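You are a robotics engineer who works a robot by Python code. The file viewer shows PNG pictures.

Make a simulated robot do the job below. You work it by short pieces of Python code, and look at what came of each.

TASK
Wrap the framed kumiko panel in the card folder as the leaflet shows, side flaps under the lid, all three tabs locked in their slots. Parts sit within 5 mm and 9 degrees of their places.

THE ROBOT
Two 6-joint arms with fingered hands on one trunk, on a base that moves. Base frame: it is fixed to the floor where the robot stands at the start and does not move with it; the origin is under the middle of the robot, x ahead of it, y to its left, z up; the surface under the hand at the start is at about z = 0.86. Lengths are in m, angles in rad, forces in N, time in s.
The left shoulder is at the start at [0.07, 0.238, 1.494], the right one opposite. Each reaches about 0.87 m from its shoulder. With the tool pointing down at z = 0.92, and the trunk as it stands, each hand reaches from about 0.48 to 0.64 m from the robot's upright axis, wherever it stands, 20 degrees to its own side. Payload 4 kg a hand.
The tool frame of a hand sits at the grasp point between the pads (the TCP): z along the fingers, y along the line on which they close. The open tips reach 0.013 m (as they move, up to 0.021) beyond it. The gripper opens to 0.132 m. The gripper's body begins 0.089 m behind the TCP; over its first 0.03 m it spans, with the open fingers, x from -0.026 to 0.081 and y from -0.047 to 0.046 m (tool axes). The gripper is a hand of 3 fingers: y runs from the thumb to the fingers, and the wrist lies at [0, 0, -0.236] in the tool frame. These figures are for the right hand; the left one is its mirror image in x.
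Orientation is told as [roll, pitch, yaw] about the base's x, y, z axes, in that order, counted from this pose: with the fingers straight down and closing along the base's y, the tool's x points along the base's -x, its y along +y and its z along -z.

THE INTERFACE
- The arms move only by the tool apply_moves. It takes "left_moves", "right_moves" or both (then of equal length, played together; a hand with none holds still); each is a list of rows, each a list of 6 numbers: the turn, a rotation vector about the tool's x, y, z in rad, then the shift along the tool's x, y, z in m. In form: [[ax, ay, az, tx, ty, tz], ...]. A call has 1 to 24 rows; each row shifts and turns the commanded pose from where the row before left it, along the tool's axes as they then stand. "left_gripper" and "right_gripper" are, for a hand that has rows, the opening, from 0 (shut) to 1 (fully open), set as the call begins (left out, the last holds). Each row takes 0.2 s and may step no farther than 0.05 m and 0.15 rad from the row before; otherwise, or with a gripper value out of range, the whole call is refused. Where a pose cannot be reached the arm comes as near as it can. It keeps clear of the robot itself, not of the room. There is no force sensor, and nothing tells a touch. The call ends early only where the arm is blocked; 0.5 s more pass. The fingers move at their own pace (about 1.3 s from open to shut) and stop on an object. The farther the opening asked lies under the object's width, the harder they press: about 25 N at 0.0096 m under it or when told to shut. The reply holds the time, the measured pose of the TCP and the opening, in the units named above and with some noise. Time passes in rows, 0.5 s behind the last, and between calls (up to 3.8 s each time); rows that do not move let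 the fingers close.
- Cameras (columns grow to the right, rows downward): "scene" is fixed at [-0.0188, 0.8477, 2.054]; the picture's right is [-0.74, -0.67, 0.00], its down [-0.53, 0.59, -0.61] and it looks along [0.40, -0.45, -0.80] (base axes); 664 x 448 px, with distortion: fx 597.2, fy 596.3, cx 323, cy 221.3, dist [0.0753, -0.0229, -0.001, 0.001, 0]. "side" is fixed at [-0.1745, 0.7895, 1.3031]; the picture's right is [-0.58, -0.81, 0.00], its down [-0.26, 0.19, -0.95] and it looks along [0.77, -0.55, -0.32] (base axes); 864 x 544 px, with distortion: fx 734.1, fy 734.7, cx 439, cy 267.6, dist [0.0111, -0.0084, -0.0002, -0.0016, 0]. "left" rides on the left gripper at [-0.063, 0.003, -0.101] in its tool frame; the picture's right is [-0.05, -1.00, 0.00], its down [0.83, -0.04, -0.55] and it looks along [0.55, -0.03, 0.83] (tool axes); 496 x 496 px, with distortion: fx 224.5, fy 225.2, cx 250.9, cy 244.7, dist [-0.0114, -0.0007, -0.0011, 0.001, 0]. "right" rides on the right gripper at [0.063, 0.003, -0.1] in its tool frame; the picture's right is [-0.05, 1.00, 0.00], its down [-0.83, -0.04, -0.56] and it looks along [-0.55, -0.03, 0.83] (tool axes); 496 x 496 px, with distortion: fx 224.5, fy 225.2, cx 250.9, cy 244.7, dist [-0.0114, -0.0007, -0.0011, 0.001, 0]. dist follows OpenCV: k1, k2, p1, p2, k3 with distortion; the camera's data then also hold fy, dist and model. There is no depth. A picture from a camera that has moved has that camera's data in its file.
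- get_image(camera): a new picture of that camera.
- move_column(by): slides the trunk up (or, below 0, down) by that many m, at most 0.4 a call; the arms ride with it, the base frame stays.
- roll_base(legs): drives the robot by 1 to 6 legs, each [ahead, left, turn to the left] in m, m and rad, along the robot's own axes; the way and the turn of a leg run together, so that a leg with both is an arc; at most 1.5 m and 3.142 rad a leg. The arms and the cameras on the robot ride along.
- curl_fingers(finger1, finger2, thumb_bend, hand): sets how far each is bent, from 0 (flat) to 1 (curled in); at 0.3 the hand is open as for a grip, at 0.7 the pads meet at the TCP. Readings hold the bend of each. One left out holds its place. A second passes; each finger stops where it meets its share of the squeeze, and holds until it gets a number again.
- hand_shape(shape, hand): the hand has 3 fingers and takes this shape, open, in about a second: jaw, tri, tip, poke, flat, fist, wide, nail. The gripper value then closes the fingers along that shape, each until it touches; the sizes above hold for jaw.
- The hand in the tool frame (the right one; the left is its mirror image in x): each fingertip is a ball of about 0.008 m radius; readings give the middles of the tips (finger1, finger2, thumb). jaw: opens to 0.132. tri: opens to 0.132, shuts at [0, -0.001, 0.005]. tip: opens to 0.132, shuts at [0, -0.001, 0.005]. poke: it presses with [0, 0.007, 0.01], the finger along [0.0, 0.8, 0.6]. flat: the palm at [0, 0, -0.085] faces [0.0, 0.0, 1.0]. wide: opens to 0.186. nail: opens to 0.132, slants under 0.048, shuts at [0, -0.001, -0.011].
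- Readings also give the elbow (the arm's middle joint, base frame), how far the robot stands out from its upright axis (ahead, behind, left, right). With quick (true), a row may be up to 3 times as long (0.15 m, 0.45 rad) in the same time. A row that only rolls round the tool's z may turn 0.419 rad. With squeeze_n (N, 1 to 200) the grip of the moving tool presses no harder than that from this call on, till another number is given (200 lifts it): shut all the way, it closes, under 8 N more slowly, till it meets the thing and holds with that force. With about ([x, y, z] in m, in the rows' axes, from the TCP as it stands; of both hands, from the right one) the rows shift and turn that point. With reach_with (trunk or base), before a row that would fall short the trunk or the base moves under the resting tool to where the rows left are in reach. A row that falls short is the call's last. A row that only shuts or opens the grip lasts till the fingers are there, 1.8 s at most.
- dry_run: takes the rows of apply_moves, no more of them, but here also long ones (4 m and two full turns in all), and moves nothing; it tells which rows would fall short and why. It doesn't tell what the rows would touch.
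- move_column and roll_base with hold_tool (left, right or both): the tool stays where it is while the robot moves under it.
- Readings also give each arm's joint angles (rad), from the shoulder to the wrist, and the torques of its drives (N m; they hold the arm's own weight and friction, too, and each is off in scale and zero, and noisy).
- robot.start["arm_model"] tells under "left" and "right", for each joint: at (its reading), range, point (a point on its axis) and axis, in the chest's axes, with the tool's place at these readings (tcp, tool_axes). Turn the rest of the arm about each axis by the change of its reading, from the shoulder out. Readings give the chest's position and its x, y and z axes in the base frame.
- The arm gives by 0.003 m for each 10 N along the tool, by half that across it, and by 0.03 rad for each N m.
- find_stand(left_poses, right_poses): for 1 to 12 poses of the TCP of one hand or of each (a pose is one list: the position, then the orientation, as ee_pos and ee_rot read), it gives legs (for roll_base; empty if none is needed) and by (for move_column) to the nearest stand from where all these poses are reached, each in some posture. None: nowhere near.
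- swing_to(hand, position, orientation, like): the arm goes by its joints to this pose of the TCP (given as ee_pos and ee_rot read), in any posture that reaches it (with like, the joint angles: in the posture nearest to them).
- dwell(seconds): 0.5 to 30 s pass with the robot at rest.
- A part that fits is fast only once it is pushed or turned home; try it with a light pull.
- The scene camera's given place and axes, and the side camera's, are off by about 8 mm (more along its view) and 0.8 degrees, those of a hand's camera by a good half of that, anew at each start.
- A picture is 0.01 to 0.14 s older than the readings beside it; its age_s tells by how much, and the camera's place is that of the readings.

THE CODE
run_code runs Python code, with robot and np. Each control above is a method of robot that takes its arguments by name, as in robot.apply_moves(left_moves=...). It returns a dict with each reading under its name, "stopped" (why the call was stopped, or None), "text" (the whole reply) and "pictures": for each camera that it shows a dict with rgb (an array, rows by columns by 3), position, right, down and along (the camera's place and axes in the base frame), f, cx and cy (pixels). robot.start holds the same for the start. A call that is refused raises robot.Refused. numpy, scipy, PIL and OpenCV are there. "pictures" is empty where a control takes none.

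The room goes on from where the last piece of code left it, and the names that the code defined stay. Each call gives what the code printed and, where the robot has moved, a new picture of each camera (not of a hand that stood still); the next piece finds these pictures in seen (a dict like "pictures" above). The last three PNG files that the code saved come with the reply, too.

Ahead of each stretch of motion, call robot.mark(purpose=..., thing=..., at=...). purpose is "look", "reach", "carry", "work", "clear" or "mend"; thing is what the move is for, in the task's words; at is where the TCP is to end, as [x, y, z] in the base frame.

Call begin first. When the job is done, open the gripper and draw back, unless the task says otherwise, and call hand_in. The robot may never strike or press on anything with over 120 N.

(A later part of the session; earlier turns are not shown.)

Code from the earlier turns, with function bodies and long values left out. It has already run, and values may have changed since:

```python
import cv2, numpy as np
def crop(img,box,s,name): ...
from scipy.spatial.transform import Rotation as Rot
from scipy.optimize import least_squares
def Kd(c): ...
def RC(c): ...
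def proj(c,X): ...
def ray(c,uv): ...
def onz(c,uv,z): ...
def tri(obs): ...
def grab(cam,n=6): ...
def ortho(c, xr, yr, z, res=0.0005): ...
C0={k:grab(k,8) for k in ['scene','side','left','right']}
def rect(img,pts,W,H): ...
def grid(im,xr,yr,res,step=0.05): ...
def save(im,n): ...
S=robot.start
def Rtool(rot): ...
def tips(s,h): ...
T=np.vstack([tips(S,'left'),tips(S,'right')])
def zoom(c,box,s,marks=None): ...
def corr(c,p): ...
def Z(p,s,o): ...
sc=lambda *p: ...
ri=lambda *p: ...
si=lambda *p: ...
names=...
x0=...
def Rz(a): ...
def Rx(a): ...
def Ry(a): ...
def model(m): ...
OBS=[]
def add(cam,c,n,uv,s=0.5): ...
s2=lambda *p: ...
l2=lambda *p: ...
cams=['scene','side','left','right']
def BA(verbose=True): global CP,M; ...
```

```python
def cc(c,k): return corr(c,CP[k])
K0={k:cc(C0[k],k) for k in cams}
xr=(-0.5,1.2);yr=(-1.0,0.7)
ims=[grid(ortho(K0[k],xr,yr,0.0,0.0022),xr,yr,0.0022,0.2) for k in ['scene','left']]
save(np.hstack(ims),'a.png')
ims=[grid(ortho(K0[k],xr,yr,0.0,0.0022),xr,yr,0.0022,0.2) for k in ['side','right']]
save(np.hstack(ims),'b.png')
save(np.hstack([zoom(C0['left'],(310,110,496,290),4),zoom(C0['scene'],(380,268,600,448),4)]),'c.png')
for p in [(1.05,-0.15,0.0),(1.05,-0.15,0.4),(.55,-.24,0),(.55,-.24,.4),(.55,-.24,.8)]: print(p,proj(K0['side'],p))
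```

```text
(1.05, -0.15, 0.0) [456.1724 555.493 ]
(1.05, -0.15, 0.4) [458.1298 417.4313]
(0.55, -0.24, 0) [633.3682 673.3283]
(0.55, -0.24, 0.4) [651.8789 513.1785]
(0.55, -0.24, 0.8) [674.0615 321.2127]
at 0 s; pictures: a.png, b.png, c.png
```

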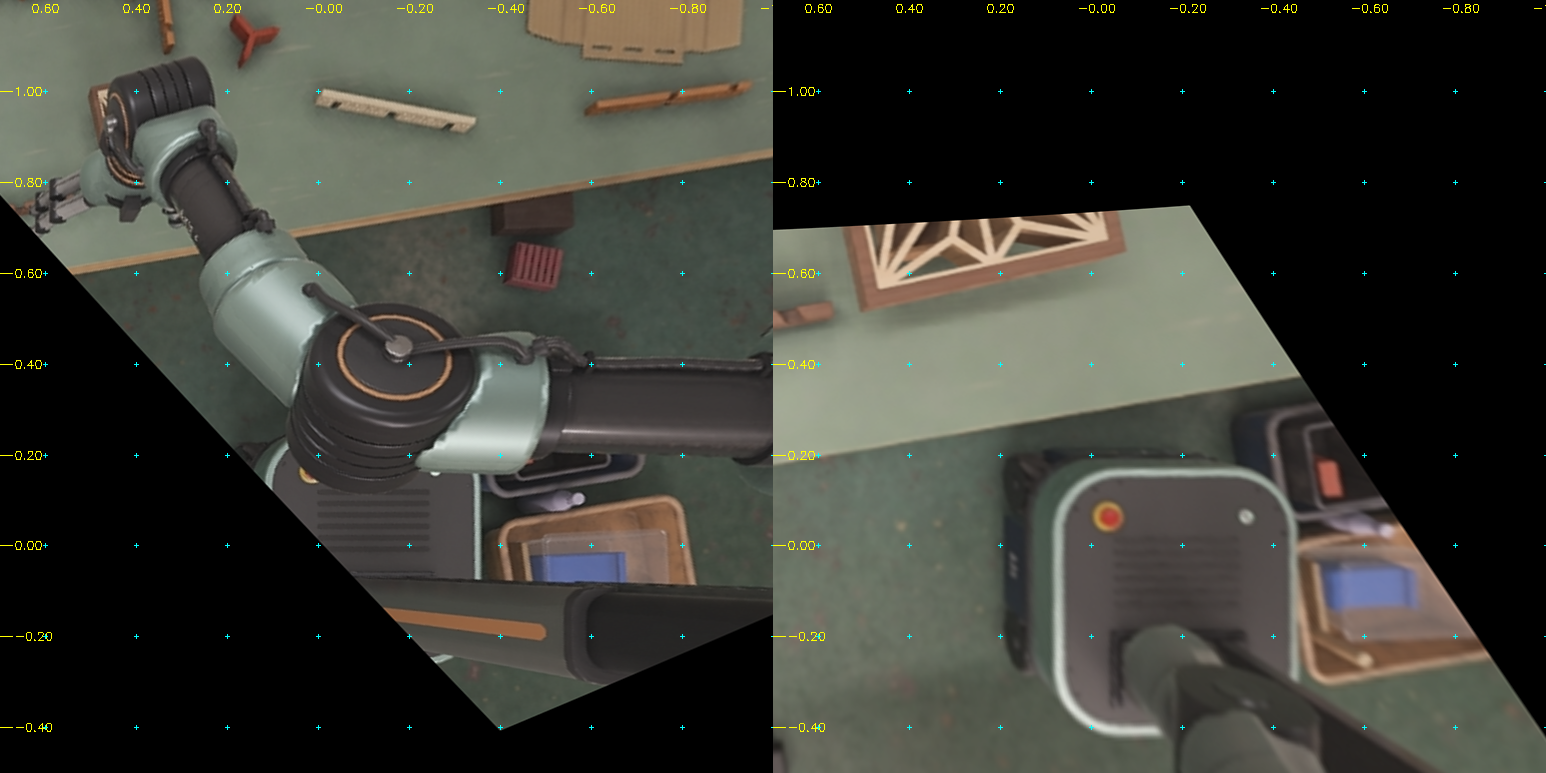

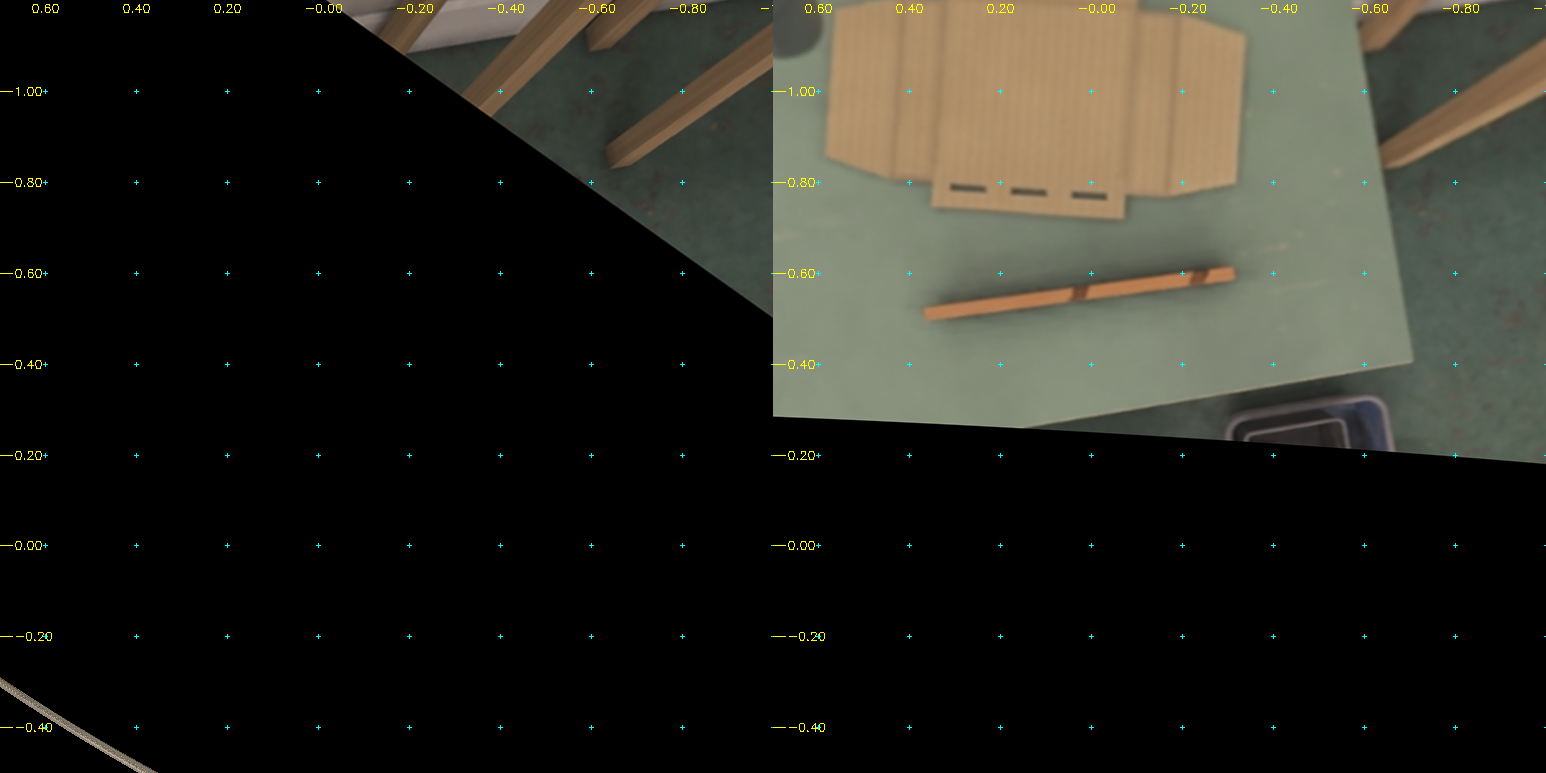

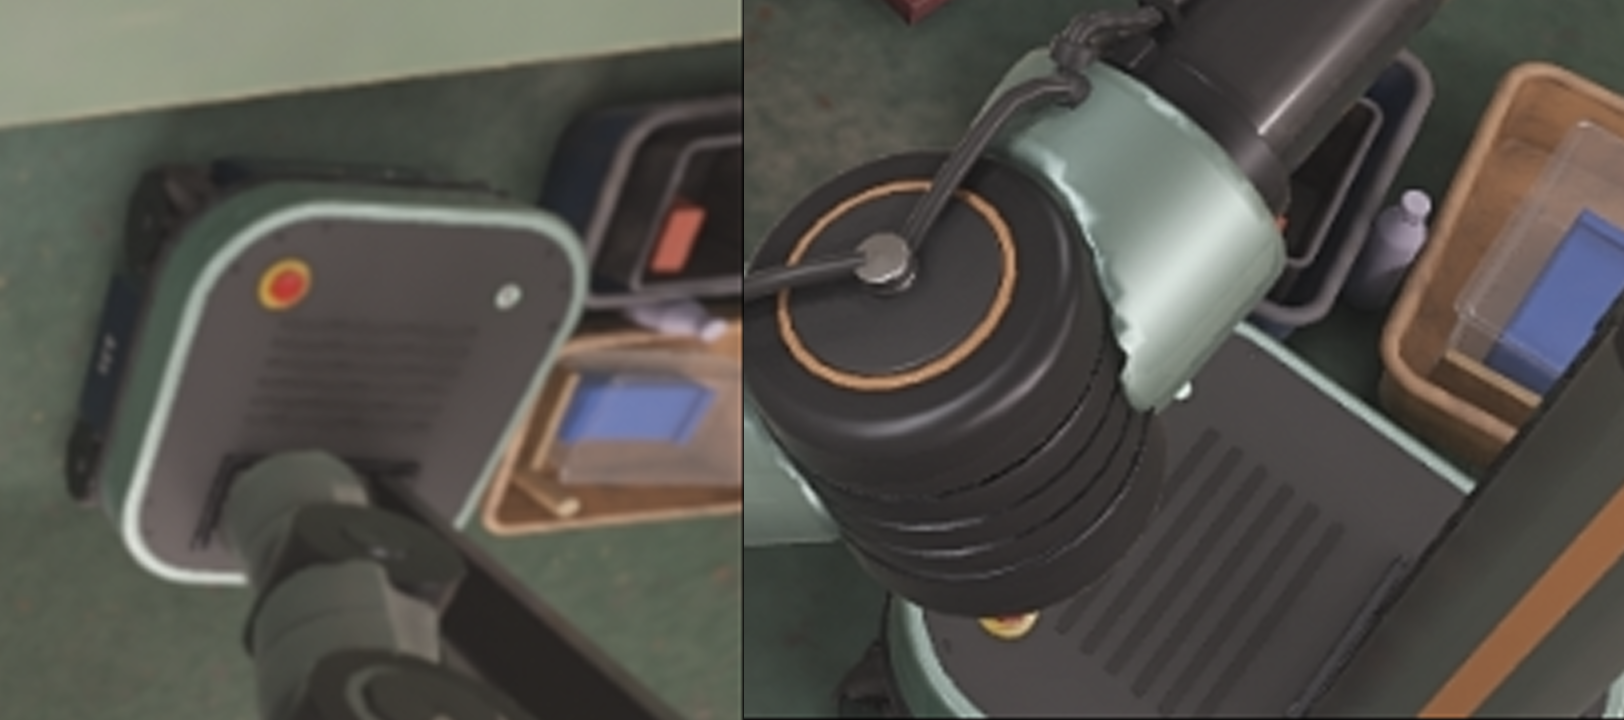

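```python
AM=S['arm_model']
def rodr(a,t):
    a=np.asarray(a,float);a=a/np.linalg.norm(a);Kx=np.array([[0,-a[2],a[1]],[a[2],0,-a[0]],[-a[1],a[0],0]])
    return np.eye(3)+np.sin(t)*Kx+(1-np.cos(t))*Kx@Kx
JI=[0,1,3,4,5,6]
def FK(h,q):
    m=AM[h];R=np.eye(3);t=np.zeros(3);pts=[];ax=[]
    for j in JI:
        p=np.array(m['point'][j]);pts.append(R@p+t);ax.append(R@np.array(m['axis'][j]))
        Rj=rodr(m['axis'][j],q[j]-m['at'][j]);t=t+R@(p-Rj@p);R=R@Rj
    return R@np.array(m['tcp'])+t,R@np.array(m['tool_axes']).T,np.array(pts),np.array(ax)
def IK(h,p,R,q0,chest,yaw=0,it=60):
    Rc=Rz(yaw);p=Rc.T@(np.array(p)-chest);R=Rc.T@R;q=np.array(q0,float);rg=np.array(AM[h]['range'])
    for i in range(it):
        pp,RR,pts,ax=FK(h,q);e=np.r_[p-pp,0.3*Rot.from_matrix(R@RR.T).as_rotvec()]
        if np.linalg.norm(e)<2e-5:break
        J=np.vstack([np.cross(ax,pp-pts).T,0.3*ax.T]);d=np.linalg.solve(J.T@J+1e-4*np.eye(6),J.T@e)
        d*=min(1,.3/np.abs(d).max());q[JI]+=d;q=np.clip(q,rg[:,0],rg[:,1])
    mg=np.minimum(q-rg[:,0],rg[:,1]-q)[JI].min()
    return q,np.linalg.norm(e),mg,pts@Rc.T+chest
def Rd(yaw,tx=0,ty=0): return Rz(yaw)@Rx(tx)@Ry(ty)@np.diag([-1.,1,-1])
qL=np.array(S['left_joint angles']);qR=np.array(S['right_joint angles'])
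fy=M['fyaw']
def F(u,v,w=0): return np.array([M['fx'],M['fy'],M['zt']])+Rz(M['fyaw'])@np.array([u,v,w])
tests=[('left','pick0',[.5,.584,.915],Rd(.2145)),('left','pick90',[.5,.584,.915],Rd(.2145+np.pi/2)),('left','pick-90',[.5,.584,.915],Rd(.2145-np.pi/2)),('left','pick180',[.5,.584,.915],Rd(.2145+np.pi)),
('left','pl0',F(0,0,.02),Rd(fy)),('left','pl90',F(0,0,.02),Rd(fy+np.pi/2)),('left','pl-90',F(0,0,.02),Rd(fy-np.pi/2)),('left','pl180',F(0,0,.02),Rd(fy+np.pi)),
('left','sc0',F(0,.15,.013),Rd(fy,-.3)),('left','sc180',F(0,.15,.013),Rd(fy+np.pi,.3)),('left','in180',F(0,.03,.04),Rd(fy+np.pi,.4)),
('right','sc0',F(0,-.15,.013),Rd(fy,.3)),('right','in0',F(0,-.03,.04),Rd(fy,.4)),('right','lidside',F(.2,-.07,.013),Rd(fy,.3)),('right','lidend',F(.26,0,.013),Rd(fy+np.pi/2,0))]
for ch in [(0.2,0,1.35),(0.27,0,1.35),(0.2,0,1.25)]:
    print(ch)
    for h,n,p,R in tests:
        best=None
        for d in [0,-2,2]:
            q0=(qL if h=='left' else qR).copy();q0[6]=np.clip(q0[6]+d,-3,3)
            r=IK(h,p,R,q0,np.array(ch))
            if best is None or r[1]<best[1]-1e-4: best=r
        print('  ',h,n,best[0].round(2),round(best[1],4),round(best[2],2),'elbow',best[3][2].round(2))
```

```text
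(0.2, 0, 1.35)
   left pick0 [-0.48  1.34  0.    1.67  1.32 -1.15  1.87] 0.0539 0.67 elbow [0.3  0.55 1.35]
   left pick90 [-0.84  1.73  0.    1.68  1.63 -0.73 -2.78] 0.0573 0.22 elbow [0.27 0.55 1.3 ]
   left pick-90 [-0.83  1.72  0.    1.69  1.62 -0.75  0.36] 0.058 0.32 elbow [0.27 0.55 1.29]
   left pick180 [-0.84  1.72  0.    1.69  1.62 -0.74 -1.21] 0.0578 0.32 elbow [0.27 0.55 1.29]
   left pl0 [ 0.31 -0.4   0.    1.32 -0.67 -1.69  1.67] 0.2109 0.0 elbow [0.39 0.11 1.08]
   left pl90 [ 0.35 -0.4   0.    1.27 -0.63 -1.72  3.  ] 0.198 0.0 elbow [0.4  0.11 1.08]
   left pl-90 [ 0.31 -0.4   0.    1.32 -0.67 -1.69  0.1 ] 0.211 0.0 elbow [0.39 0.11 1.08]
   left pl180 [ 0.43 -0.4   0.    1.18 -0.43 -1.76  3.  ] 0.5523 0.0 elbow [0.42 0.11 1.09]
   left sc0 [ 0.3  -0.18  0.    1.5   0.13 -1.8   1.59] 0.0 0.21 elbow [0.39 0.18 1.06]
   left sc180 [ 0.3  -0.18  0.    1.5   0.14 -1.8  -1.55] 0.0 0.21 elbow [0.39 0.18 1.06]
   left in180 [-1.15  2.57  0.    1.89  1.97  0.62 -0.05] 0.429 0.0 elbow [0.52 0.41 1.43]
   right sc0 [ 0.21  0.09  0.    1.64  0.4  -1.81 -1.42] 0.0 0.2 elbow [ 0.36 -0.27  1.04]
   right in0 [ 0.24 -0.21  0.    1.64  0.2  -1.83 -1.41] 0.0 0.18 elbow [ 0.37 -0.17  1.05]
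   right lidside [ 0.94 -0.06  0.    0.46  0.26 -1.35 -1.5 ] 0.02 0.34 elbow [ 0.56 -0.22  1.23]
   right lidend [ 1.21 -0.21  0.    0.03 -0.09 -1.21 -2.78] 0.1001 0.0 elbow [ 0.55 -0.17  1.22]
(0.27, 0, 1.35)
   left pick0 [-0.83  1.49  0.    1.84  1.36 -0.81  2.03] 0.1411 0.32 elbow [0.41 0.55 1.36]
   left pick90 [-0.82  1.47  0.    1.85  1.35 -0.83 -2.68] 0.1421 0.32 elbow [0.41 0.55 1.36]
   left pick-90 [-0.83  1.49  0.    1.84  1.36 -0.81  0.46] 0.1413 0.32 elbow [0.41 0.55 1.36]
   left pick180 [-0.64  1.33  0.    1.81  1.3  -1.07 -1.16] 0.1269 0.51 elbow [0.37 0.56 1.34]
   left pl0 [-1.15  2.57  0.    2.16  2.61  0.65  3.  ] 0.5976 0.0 elbow [0.59 0.41 1.43]
   left pl90 [-1.15  2.57  0.    2.45  2.86  1.29  3.  ] 0.4569 0.0 elbow [0.59 0.41 1.43]
   left pl-90 [-1.15  2.57  0.    2.14  2.55  0.63  1.52] 0.6033 0.0 elbow [0.59 0.41 1.43]
   left pl180 [-1.15  2.57  0.    2.14  2.55  0.63 -0.05] 0.6031 0.0 elbow [0.59 0.41 1.43]
   left sc0 [ 0.07 -0.23  0.    1.78  0.07 -1.87  1.55] 0.0 0.14 elbow [0.39 0.16 1.04]
   left sc180 [-1.15  2.57  0.    1.94  1.9   0.43 -0.25] 0.2959 0.0 elbow [0.59 0.41 1.43]
   left in180 [-1.15  2.57  0.    2.08  2.2   0.73 -0.27] 0.4282 0.0 elbow [0.59 0.41 1.43]
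   right sc0 [-0.01  0.12  0.    1.89  0.43 -1.84 -1.38] 0.0 0.17 elbow [ 0.36 -0.28  1.03]
   right in0 [ 0.02 -0.28  0.    1.9   0.13 -1.89 -1.46] 0.0 0.12 elbow [ 0.37 -0.15  1.04]
   right lidside [ 0.68 -0.07  0.    0.91  0.24 -1.56 -1.46] 0.0 0.33 elbow [ 0.56 -0.22  1.12]
   right lidend [ 1.17 -0.25  0.    0.03 -0.11 -1.21 -2.78] 0.0402 0.0 elbow [ 0.62 -0.16  1.21]
(0.2, 0, 1.25)
   left pick0 [-0.37  1.51  0.    1.83  1.42 -1.26  2.04] 0.1203 0.69 elbow [0.33 0.55 1.3 ]
   left pick90 [-0.52  1.73  0.    1.85  1.61 -1.07 -2.64] 0.1222 0.37 elbow [0.28 0.55 1.2 ]
   left pick-90 [-0.38  1.53  0.    1.8   1.44 -1.24  0.45] 0.1134 0.72 elbow [0.34 0.54 1.3 ]
   left pick180 [-0.46  1.68  0.    1.84  1.59 -1.16 -1.08] 0.1225 0.67 elbow [0.28 0.55 1.19]
   left pl0 [-1.03  2.57  0.    2.12  2.31  0.48  3.  ] 0.5073 0.0 elbow [0.51 0.41 1.36]
   left pl90 [-1.05  2.57  0.    2.35  2.86  0.83  3.  ] 0.3847 0.0 elbow [0.51 0.41 1.36]
   left pl-90 [-1.04  2.57  0.    2.01  1.83  0.46  2.14] 0.5479 0.0 elbow [0.51 0.41 1.36]
   left pl180 [-1.04  2.57  0.    2.01  1.83  0.46  0.57] 0.5478 0.0 elbow [0.51 0.41 1.36]
   left sc0 [ 0.38 -0.21  0.    1.7   0.12 -2.01  1.65] 0.0294 0.0 elbow [0.41 0.17 0.97]
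   left sc180 [-1.07  2.57  0.    1.86  1.21  0.43  0.53] 0.279 0.0 elbow [0.52 0.41 1.35]
   left in180 [-1.04  2.57  0.    1.98  1.73  0.63  0.26] 0.3994 0.0 elbow [0.51 0.41 1.36]
   right sc0 [ 0.31  0.11  0.    1.83  0.47 -2.01 -1.3 ] 0.0294 0.0 elbow [ 0.39 -0.28  0.96]
   right in0 [ 0.35 -0.25  0.    1.82  0.19 -2.01 -1.33] 0.0397 0.0 elbow [ 0.4  -0.16  0.97]
   right lidside [ 1.08 -0.06  0.    0.5   0.27 -1.55 -1.45] 0.0 0.34 elbow [ 0.56 -0.22  1.13]
   right lidend [ 1.35 -0.23  0.    0.03 -0.05 -1.36 -2.79] 0.0751 0.0 elbow [ 0.57 -0.17  1.16]
at 0 s; pictures: none, as the robot has not moved
```

```python
def IKb(h,p,R,chest,yaw=0):
    best=None;sg=1 if h=='left' else -1
    for q7 in [0,-2,2]:
        for qq in ([.4,0,0,1.4,0,-1.7,q7],[0,sg*.9,0,1.3,sg*1.0,-1.3,q7]):
            r=IK(h,p,R,np.array(qq),np.array(chest),yaw,it=40)
            sc_=r[2] if r[1]<5e-4 else -r[1]*10
            if best is None or sc_>best[0]: best=(sc_,r)
        if best[0]>0.05:break
    return best
tests=[('left','pl180',F(0,0,.02),Rd(fy+np.pi)),('left','pl180up',F(0,0,.07),Rd(fy+np.pi)),
('left','sc180',F(0,.15,.013),Rd(fy+np.pi,.15)),('left','in180',F(0,.03,.04),Rd(fy+np.pi,.4)),
('right','sc0',F(0,-.15,.013),Rd(fy,.15)),('right','in0',F(0,-.03,.04),Rd(fy,.4)),('right','lidside',F(.17,-.07,.013),Rd(fy,.15,-.2))]
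out=[]
import itertools,time
t0=time.time()
for bx,by,hd,cz in itertools.product([.12,.18,.24],[-.04],[-.1,-.16,-.22],[1.33,1.40,1.47]):
    ms=[IKb(h,p,R,(bx,by,cz),hd)[0] for h,n,p,R in tests]
    print(bx,by,hd,cz,np.round(ms,2))
print(time.time()-t0)
for cz in [1.494,1.44,1.40,1.35]:
    print(cz,[(round(r[0],2),r[1][0].round(2)) for r in [IKb('left',[.5,.584,z],Rd(.2145+np.pi),(0.003,0.002,cz)) for z in (.915,1.0)]])
```

```text
0.12 -0.04 -0.1 1.33 [ 0.01 -0.14  0.21  0.24  0.18  0.05 -0.54]
0.12 -0.04 -0.1 1.4 [ 0.05  0.02  0.39  0.26  0.21  0.09 -0.79]
0.12 -0.04 -0.1 1.47 [-0.01  0.06  0.39  0.28  0.23  0.13 -1.11]
0.12 -0.04 -0.16 1.33 [ 0.06  0.04  0.19  0.22  0.12  0.   -0.7 ]
0.12 -0.04 -0.16 1.4 [ 0.1   0.07  0.4   0.33  0.15  0.05 -0.94]
0.12 -0.04 -0.16 1.47 [ 0.14  0.11  0.46  0.34 -0.04 -0.11 -1.26]
0.12 -0.04 -0.22 1.33 [ 0.12  0.08  0.18  0.21  0.07 -0.37 -0.74]
0.12 -0.04 -0.22 1.4 [ 0.16  0.13  0.39  0.4   0.1   0.   -1.11]
0.12 -0.04 -0.22 1.47 [ 0.19  0.17  0.52  0.4  -0.18 -0.25 -1.42]
0.18 -0.04 -0.1 1.33 [-0.7  -0.97  0.12  0.14  0.14 -0.12  0.11]
0.18 -0.04 -0.1 1.4 [-0.26 -0.58  0.33  0.22  0.18  0.04 -0.28]
0.18 -0.04 -0.1 1.47 [ 0.03 -0.12  0.38  0.25  0.21  0.09 -0.57]
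0.18 -0.04 -0.16 1.33 [-0.28 -0.53  0.11  0.14  0.08 -0.53 -0.13]
0.18 -0.04 -0.16 1.4 [ 0.02 -0.17  0.32  0.29  0.12 -0.11 -0.43]
0.18 -0.04 -0.16 1.47 [ 0.07  0.03  0.44  0.31  0.16  0.05 -0.69]
0.18 -0.04 -0.22 1.33 [ 0.02 -0.09  0.12  0.14  0.02 -0.94 -0.3 ]
0.18 -0.04 -0.22 1.4 [ 0.07  0.04  0.32  0.34  0.07 -0.48 -0.58]
0.18 -0.04 -0.22 1.47 [ 0.12  0.09  0.51  0.37  0.11  0.   -0.81]
0.24 -0.04 -0.1 1.33 [-1.65 -2.12  0.06  0.08  0.09 -0.72  0.05]
0.24 -0.04 -0.1 1.4 [-1.01 -1.47  0.27  0.16  0.14 -0.22  0.09]
0.24 -0.04 -0.1 1.47 [-0.4  -0.84  0.36  0.2   0.19  0.04 -0.12]
0.24 -0.04 -0.16 1.33 [-1.2  -1.6   0.06  0.08  0.02 -1.15 -0.01]
0.24 -0.04 -0.16 1.4 [-0.63 -1.03  0.28  0.23  0.08 -0.6   0.04]
0.24 -0.04 -0.16 1.47 [-0.06 -0.46  0.43  0.26  0.14 -0.04 -0.26]
0.24 -0.04 -0.22 1.33 [-0.75 -1.11  0.08  0.09 -0.3  -1.58 -0.39]
0.24 -0.04 -0.22 1.4 [-0.24 -0.61  0.29  0.3   0.02 -0.99  0.01]
0.24 -0.04 -0.22 1.47 [ 0.04 -0.09  0.5   0.33  0.09 -0.38 -0.4 ]
13.480923891067505
1.494 [(np.float64(-0.17), array([ 0.66,  0.56,  0.  ,  0.4 ,  0.48, -1.19, -1.94])), (np.float64(0.54), array([ 0.55,  0.66,  0.  ,  0.78,  0.56, -1.46, -1.81]))]
1.44 [(np.float64(0.58), array([ 0.61,  0.62,  0.  ,  0.62,  0.51, -1.35, -1.86])), (np.float64(0.39), array([ 0.51,  0.73,  0.  ,  0.98,  0.62, -1.61, -1.74]))]
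1.4 [(np.float64(0.52), array([ 0.54,  0.67,  0.  ,  0.82,  0.57, -1.49, -1.79])), (np.float64(0.3), array([ 0.51,  0.77,  0.  ,  1.07,  0.66, -1.71, -1.7 ]))]
1.35 [(np.float64(0.38), array([ 0.51,  0.73,  0.  ,  0.99,  0.63, -1.63, -1.73])), (np.float64(0.19), array([ 0.55,  0.82,  0.  ,  1.16,  0.7 , -1.82, -1.66]))]
at 0 s; pictures: none, as the robot has not moved
```

```python
from scipy.spatial.transform import Slerp
CMD={h:[np.array(S[h+'_ee_pos']),Rtool(S[h+'_ee_rot'])] for h in('left','right')}
LAST=S
def meas(r,h): return np.array(r[h+'_ee_pos']),Rtool(r[h+'_ee_rot'])
def sync(r,hs=('left','right')):
    global LAST;LAST=r
    for h in hs: CMD[h]=list(meas(r,h))
def rows_from(start,poses):
    p,R=start;rows=[]
    for p2,R2 in poses:
        rows.append(list(map(float,np.r_[Rot.from_matrix(R.T@R2).as_rotvec(),R.T@(p2-p)])));p,R=p2,R2
    return rows
def seg(a,b,n=None,v=0.04,w=0.14,ease=True):
    (p,R),(p2,R2)=a,b;p2=np.array(p2,float);rv=Rot.from_matrix(R.T@R2).as_rotvec()
    if n is None:
        n=max(1,int(np.ceil(max(np.linalg.norm(p2-p)/v,np.linalg.norm(rv)/w))))
        if ease and n>2:n+=1
    st=np.ones(n)
    if ease and n>3: st[0]=st[-1]=.5
    s=np.cumsum(st)/st.sum()
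    return [(p+(p2-p)*t,R@Rot.from_rotvec(rv*t).as_matrix()) for t in s]
def show(r,hs=('left','right')):
    print('t',r['time'],'stopped',r['stopped'])
    for h in hs:
        p,R=meas(r,h)
        print(h,'pos',p,'err mm',((p-CMD[h][0])*1000).round(1),'roterr',Rot.from_matrix(R@CMD[h][1].T).as_rotvec().round(3),'w',r[h+'_width'],'q',r[h+'_joint angles'],'tq',r[h+'_joint torques'])
def go(left=None,right=None,quiet=False,**kw):
    global LAST
    L={h:ps for h,ps in(('left',left),('right',right)) if ps}
    n=max(len(v) for v in L.values())
    L={h:list(v)+[v[-1]]*(n-len(v)) for h,v in L.items()}
    for i in range(0,n,24):
        a={h+'_moves':rows_from(CMD[h],v[i:i+24]) for h,v in L.items()}
        r=robot.apply_moves(**a,**kw);LAST=r
        for h,v in L.items(): CMD[h]=list(v[i:i+24][-1])
        if r['stopped']: print(r['text']);break
    if not quiet: show(r,list(L))
    return r
def dry(left=None,right=None):
    L={h:ps for h,ps in(('left',left),('right',right)) if ps}
    n=max(len(v) for v in L.values())
    L={h:list(v)+[v[-1]]*(n-len(v)) for h,v in L.items()}
    print(robot.dry_run(**{h+'_moves':rows_from(CMD[h],v) for h,v in L.items()})['text'])
PC=np.array([M['px'],M['py'],M['pz']]);Rp=Rd(M['pyaw']-np.pi)
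robot.mark(purpose='reach',thing='framed kumiko panel',at=[float(PC[0]),float(PC[1]),0.98])
r=robot.move_column(by=-0.07);sync(r);print(r['text'])
ps=seg(CMD['left'],(PC+[0,0,.055],Rp),w=0.145)
print(len(ps));dry(left=ps)
```

```text
time: 1.4
left_ee_pos: [0.3404, 0.6612, 0.9861]
left_ee_rot: [-0.001, 0.003, 0.0]
left_width: 0.1321
left_shape: jaw
left_bend: [0.3, 0.3, 0.3]
left_fingertips: [[-0.012, 0.0742, 0.005], [0.0121, 0.0744, 0.0051], [0.0004, -0.0749, 0.004]]
left_joint angles: [-0.471, 1.44, 0.0, 1.33, 1.566, -1.084, 1.3]
left_joint torques: [6.76, 13.82, -1.06, -1.64, -0.08, -0.12, -0.19]
left_elbow: [0.0809, 0.5554, 1.3739]
right_ee_pos: [0.6223, -0.1283, 1.0621]
right_ee_rot: [-0.001, 0.001, -0.004]
right_width: 0.1318
right_shape: jaw
right_bend: [0.3, 0.3, 0.3]
right_fingertips: [[0.012, 0.0739, 0.0047], [-0.0124, 0.0736, 0.0053], [-0.0004, -0.0748, 0.0042]]
right_joint angles: [0.791, -0.222, 0.0, 1.107, -0.164, -1.904, -1.464]
right_joint torques: [13.47, -3.3, -0.47, 5.42, 0.33, -0.08, -0.19]
right_elbow: [0.3133, -0.1662, 1.2272]
trunk travel left (down, up): [-0.87, 0.07]
robot x, y, heading: [-0.0039, -0.0029, -0.004]
stands out: [0.663, 0.235, 0.744, 0.301]
chest position: [0.0034, 0.0025, 1.4234]
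chest axes: [[1.0, 0.0, -0.0026], [0.0, 1.0, -0.0016], [0.0026, 0.0016, 1.0]]
22
every row is in reach
left fingertips at the last pose, as now bent (base frame): [[0.502, 0.507, 0.976], [0.525, 0.512, 0.976], [0.482, 0.655, 0.977]]
at 1 s; pictures: scene, right, left, side
```

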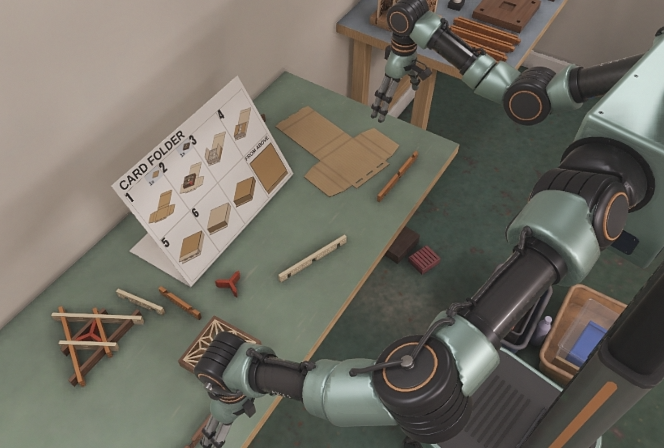

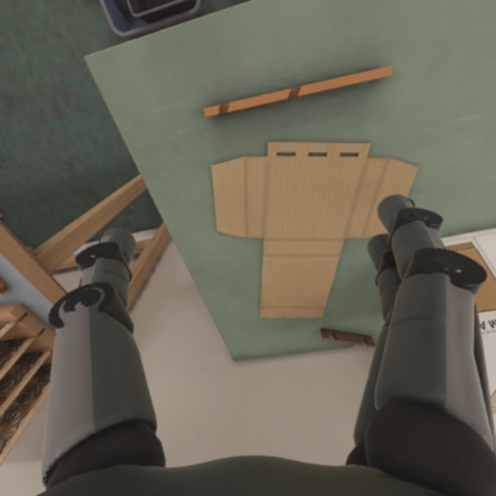

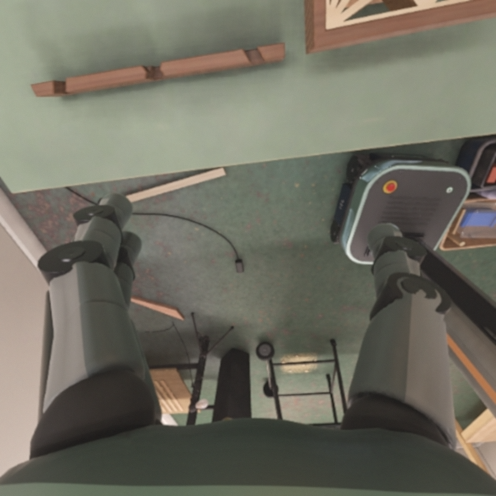

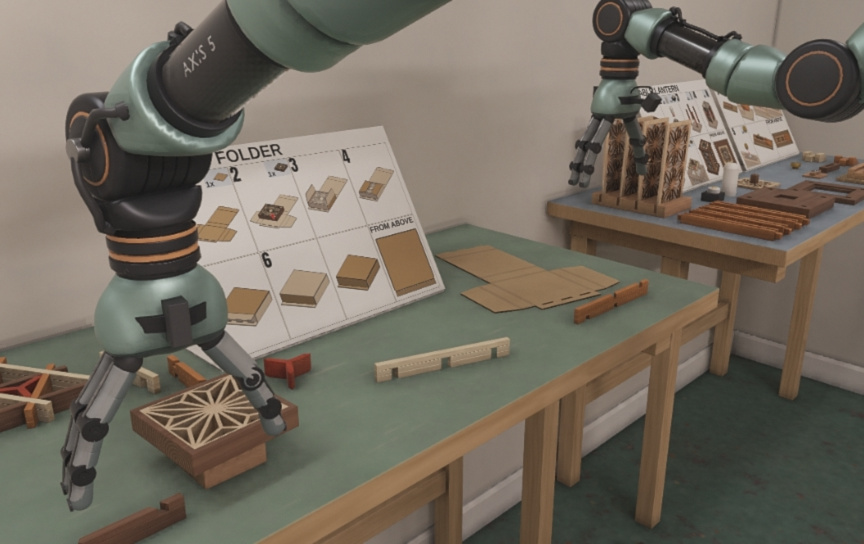

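```python
C1={k:grab(k,6) for k in ['right','left']}
r=go(left=ps)
C2={k:grab(k,6) for k in ['left','side','scene']};S2=r
D=model(M);pp=[D[a+b] for a in 'oi' for b in('fl','fr','bl','br')]
save(zoom(C2['left'],(80,20,420,330),4,proj(cc(C2['left'],'left'),pp)),'a.png')
```

```text
t 6.6 stopped None
left pos [0.4991 0.5809 0.9795] err mm [-1.5 -3.3  0.9] roterr [-0.001 -0.004 -0.002] w 0.1321 q [0.471, 0.74, 0.0, 1.03, 0.648, -1.614, -1.712] tq [14.24, 11.12, -0.96, 3.19, -0.04, -0.19, -0.13]
at 7 s; pictures: scene, left, side, a.png
```

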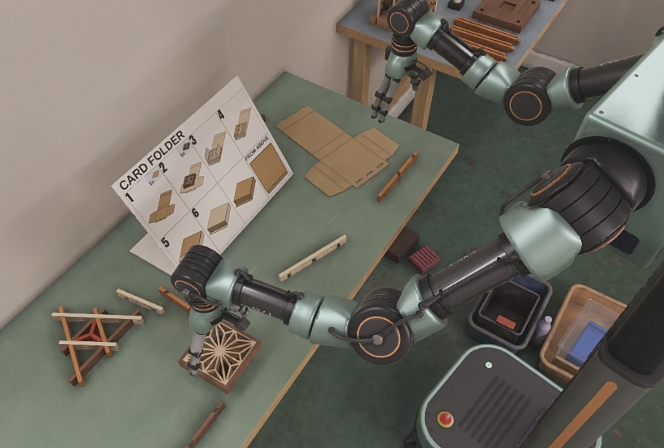

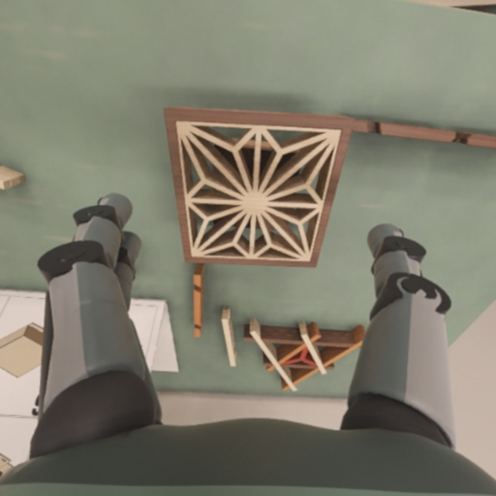

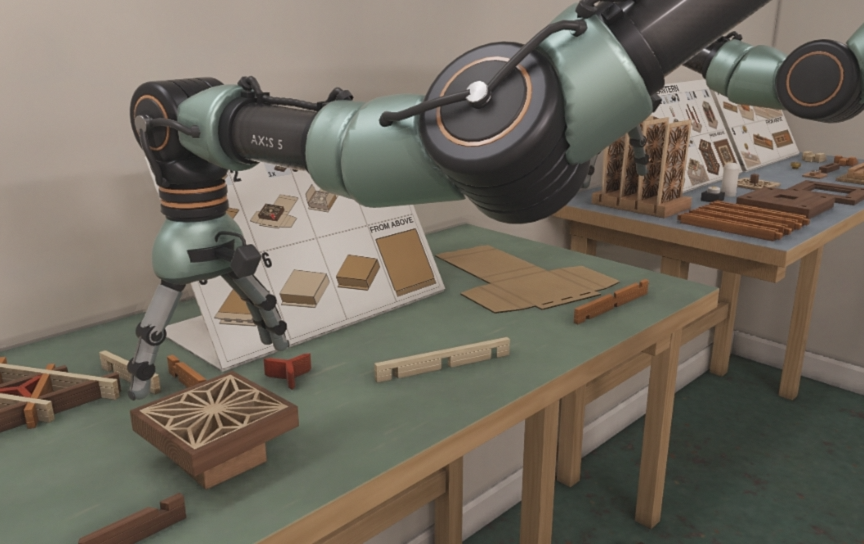

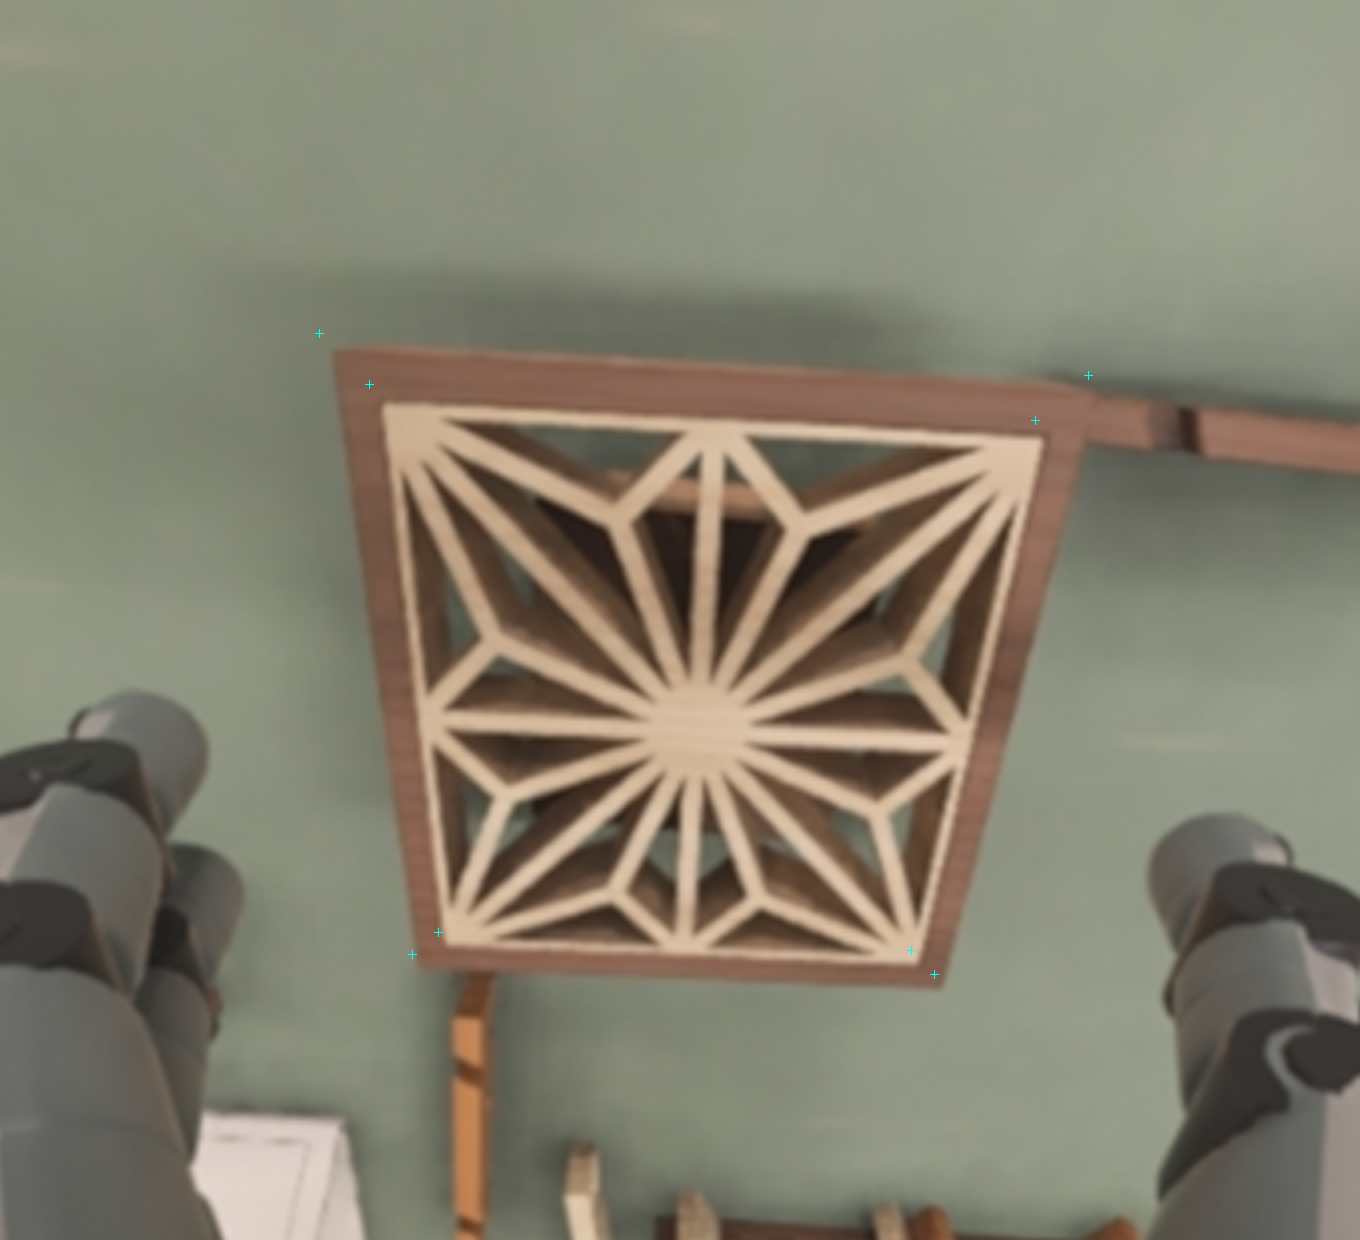

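```python
l3=lambda *p:Z(p,4,(80,20))
for n,p in dict(ofr=(332,351),ofl=(1093,394),obl=(942,989),obr=(421,966),ifr=(384,404),ifl=(1043,438),ibl=(918,964),ibr=(447,944)).items(): add('left',C2['left'],n,l3(*p),0.5)
D=model(M)
def subpix(c,cam,ns,win=3,s=0.5):
    g=c['rgb'].astype(np.float32);g=g[...,0]-g[...,1]*0.9
    g=cv2.normalize(g,None,0,255,cv2.NORM_MINMAX).astype(np.float32)
    uv=proj(cc(c,cam),[D[n] for n in ns]).astype(np.float32).reshape(-1,1,2)
    return cv2.cornerSubPix(g,uv.copy(),(win,win),(-1,-1),(3,50,.01)).reshape(-1,2)
ns=['FL','FR','LF','RF','RB','IL','IR','EL','ER','SL','SM','SR','BL','BR','CL','CR','WLB','WRB','WLF','WRF']
save(zoom(C1['right'],(200,130,430,330),6,proj(cc(C1['right'],'right'),[D[n] for n in ns])),'a.png')
T2=tips(S2,'left')
save(np.hstack([zoom(C2['side'],(120,320,310,410),6,proj(cc(C2['side'],'side'),T2)),zoom(C2['scene'],(170,310,270,400),6,proj(cc(C2['scene'],'scene'),np.vstack([T2,pp])))]),'b.png')
BA()
```

```text
{'fx': (0.6883, 0.0011), 'fy': (-0.0498, 0.0009), 'fyaw': (-0.0648, 0.0023), 'zt': (0.8609, 0.0009), 'hw': (0.0635, 0.0002), 'hb': (0.0617, 0.0004), 'lip': (0.0774, 0.0005), 'sw': (0.0278, 0.0005), 'sf': (0.0446, 0.0005), 'tap': (0.0486, 0.0003), 'bw': (0.0329, 0.0007), 'lid': (0.1262, 0.001), 'ff': (0.0284, 0.001), 'slx': (0.0634, 0.0004), 'sly': (0.0403, 0.0004), 'px': (0.5022, 0.0004), 'py': (0.5853, 0.0003), 'pyaw': (0.2139, 0.0026), 'pz': (0.9233, 0.0009), 'ph': (0.0596, 0.0003), 'pi': (0.053, 0.0002), 'pt': (0.0226, 0.0004), 'tx1': (0.5116, 0.0012), 'ty1': (-0.2986, 0.0016), 'tx2': (1.0959, 0.0038), 'ty2': (-0.1996, 0.003)}
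{'scene': array([-0.01  ,  0.0068,  0.0104,  0.0042, -0.0024,  0.0033]), 'side': array([ 0.0021,  0.0009,  0.0023,  0.0012, -0.0012,  0.0023]), 'left': array([-0.0123,  0.003 , -0.0008, -0.0009,  0.0025, -0.0045]), 'right': array([-0.002 ,  0.0044, -0.0034,  0.001 , -0.0018, -0.002 ])}
rms 0.6143198312652302
side BR [ 1.1681 -0.1824]
side ofl [-0.8971  1.2517]
scene [0.3523 0.7346 1.0504] [ 0.9006 -2.585 ]
at 7 s; pictures: a.png, b.png
```

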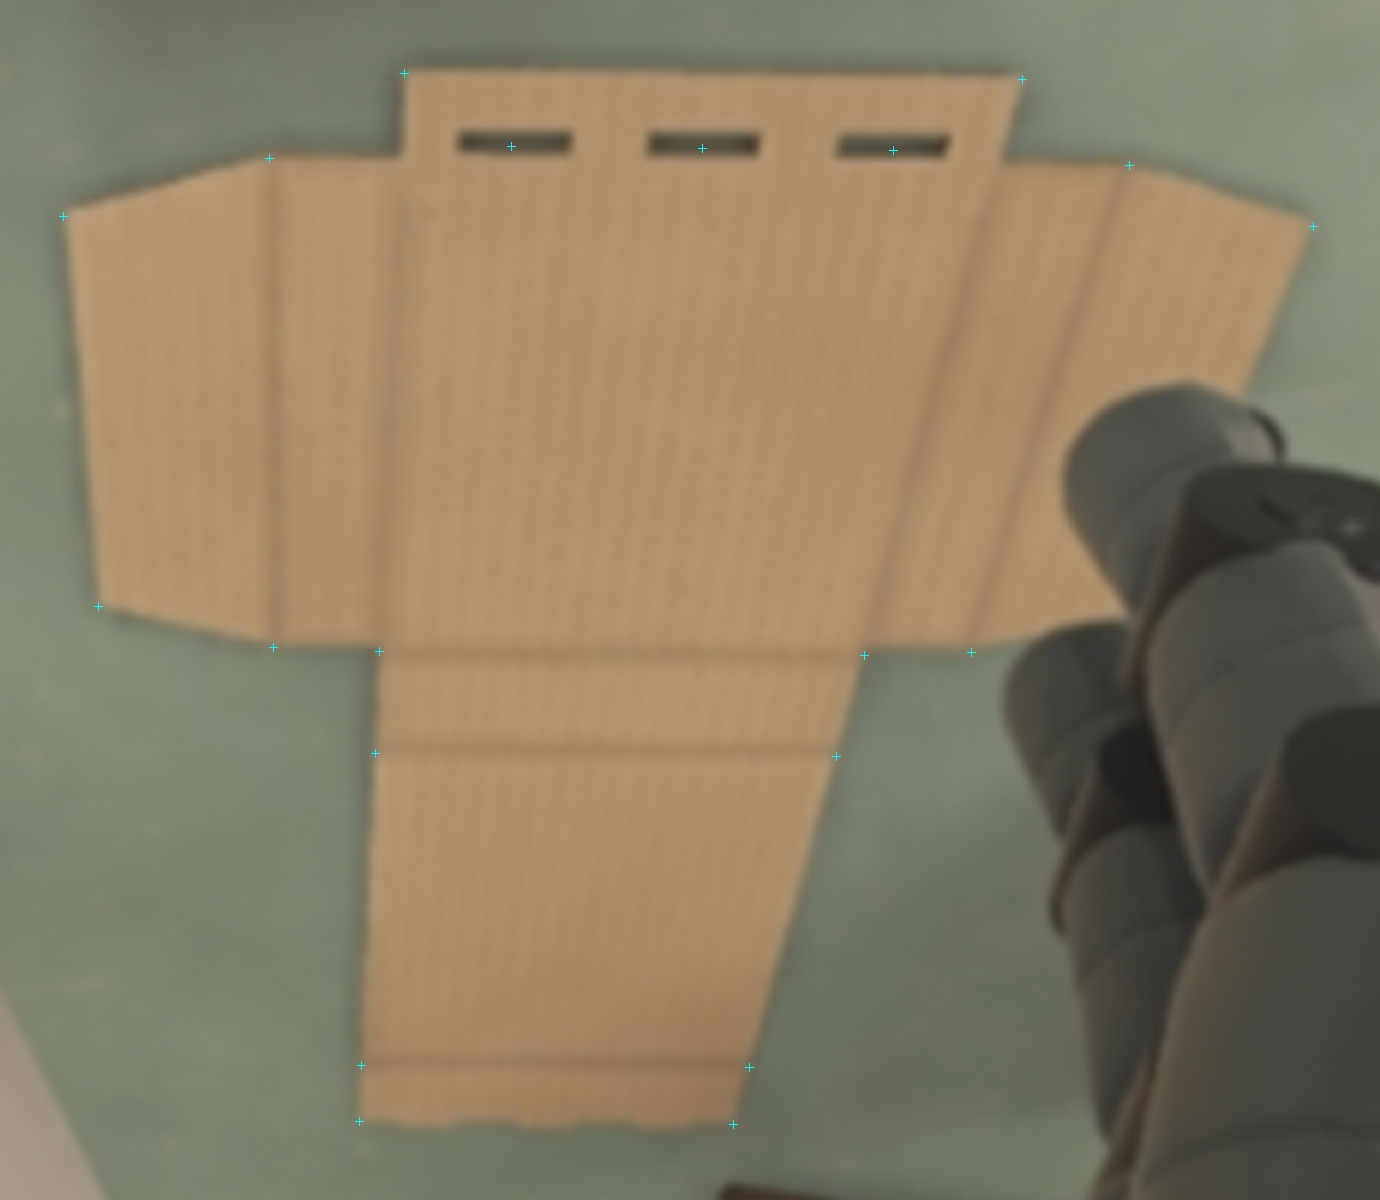

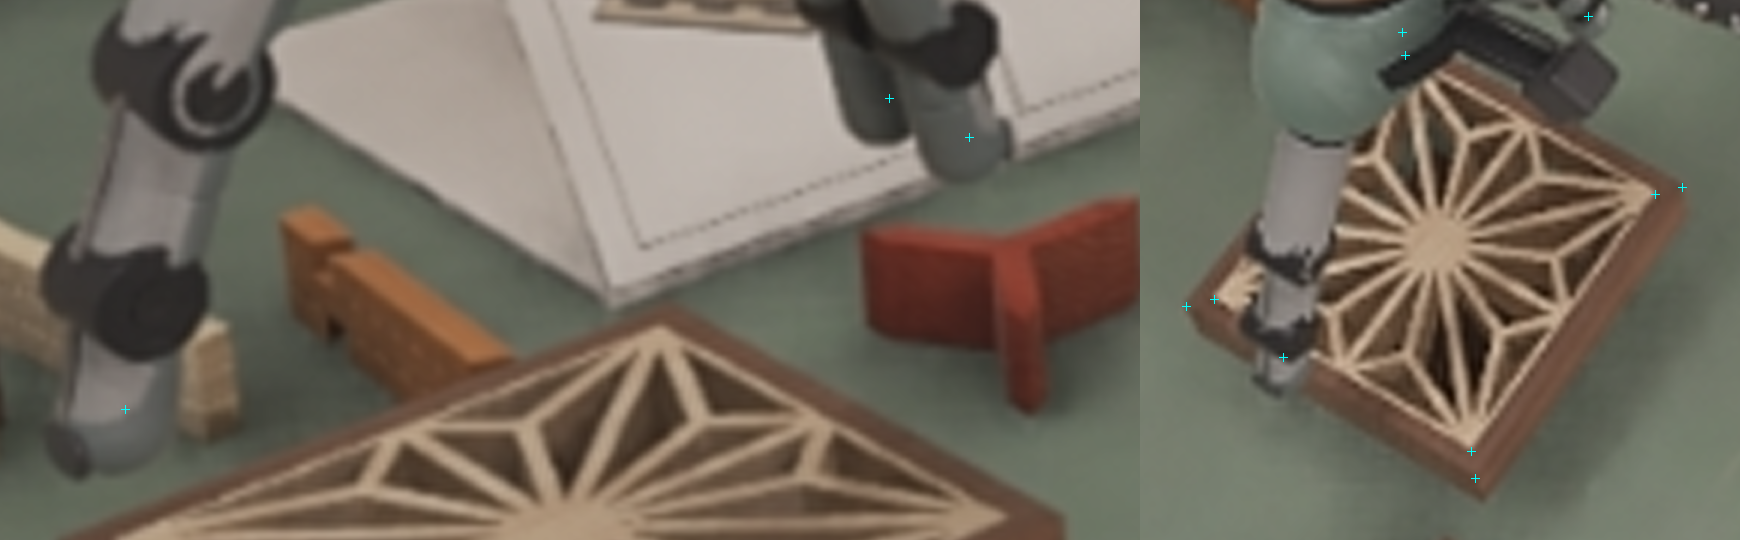

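```python
ri2=lambda *p:Z(p,6,(200,130))
for n,p in dict(FL=(1023,76),FR=(405,70),LF=(1312,223),RF=(66,214),RB=(100,605),IL=(862,652),IR=(380,650),EL=(733,1122),ER=(359,1120),SL=(893,146),SM=(704,144),SR=(515,142),BL=(836,751),BR=(376,748),CL=(748,1064),CR=(362,1062),WRB=(274,645),WLF=(1129,163),WRF=(269,155)).items(): add('right',C1['right'],n,ri2(*p),0.5)
T2=tips(S2,'left')
add('side',C2['side'],T2[2],Z((112,425),6,(120,320)),1.2);add('side',C2['side'],T2[0],Z((961,140),6,(120,320)),1.2)
for n,p in dict(ofr=(1689-1140,194),ofl=(1481-1140,484),obl=(1189-1140,308),ifr=(1658-1140,191),ifl=(1473-1140,451),ibl=(1216-1140,299)).items(): add('scene',C2['scene'],n,Z(p,6,(170,310)),0.6)
BA()
PC=np.array([M['px'],M['py'],M['pz']]);Rp=Rd(M['pyaw']-np.pi)
sync(LAST,['left'])
robot.mark(purpose='reach',thing='framed kumiko panel',at=[float(x) for x in PC])
r=go(left=seg(CMD['left'],(PC+[0,0,.03],Rp),n=2)+seg((PC+[0,0,.03],Rp),(PC+[0,0,-.0005],Rp),n=3))
```

```text
{'fx': (0.6876, 0.0008), 'fy': (-0.0494, 0.0007), 'fyaw': (-0.0663, 0.0021), 'zt': (0.8611, 0.0007), 'hw': (0.0634, 0.0002), 'hb': (0.0617, 0.0003), 'lip': (0.0775, 0.0004), 'sw': (0.028, 0.0004), 'sf': (0.0444, 0.0004), 'tap': (0.0486, 0.0003), 'bw': (0.0324, 0.0006), 'lid': (0.1261, 0.0008), 'ff': (0.0284, 0.0008), 'slx': (0.0636, 0.0003), 'sly': (0.0401, 0.0003), 'px': (0.502, 0.0004), 'py': (0.5851, 0.0003), 'pyaw': (0.2118, 0.0024), 'pz': (0.9238, 0.0008), 'ph': (0.0596, 0.0002), 'pi': (0.0529, 0.0002), 'pt': (0.0226, 0.0004), 'tx1': (0.5108, 0.0011), 'ty1': (-0.298, 0.0014), 'tx2': (1.094, 0.0034), 'ty2': (-0.1994, 0.0028)}
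{'scene': array([-0.0091,  0.0044,  0.0088,  0.0004, -0.0037,  0.0047]), 'side': array([ 0.0023,  0.0001,  0.0017,  0.0006, -0.0015,  0.0032]), 'left': array([-0.0118,  0.0037, -0.003 , -0.001 ,  0.0025, -0.0048]), 'right': array([-0.0048,  0.0033, -0.0049,  0.0007, -0.001 , -0.0024])}
rms 0.6680555536291235
side BR [ 1.2966 -0.1385]
side ofl [-1.0594  1.326 ]
side [0.4837 0.6542 0.9754] [ 3.4846 -1.9855]
t 8.2 stopped None
left pos [0.5022 0.5878 0.9236] err mm [0.2 2.7 0.3] roterr [-0.001  0.005  0.002] w 0.1321 q [0.552, 0.66, 0.0, 0.777, 0.553, -1.457, -1.813] tq [14.36, 10.17, -0.99, 3.77, -0.02, -0.32, -0.13]
at 8 s; pictures: scene, left, side
```

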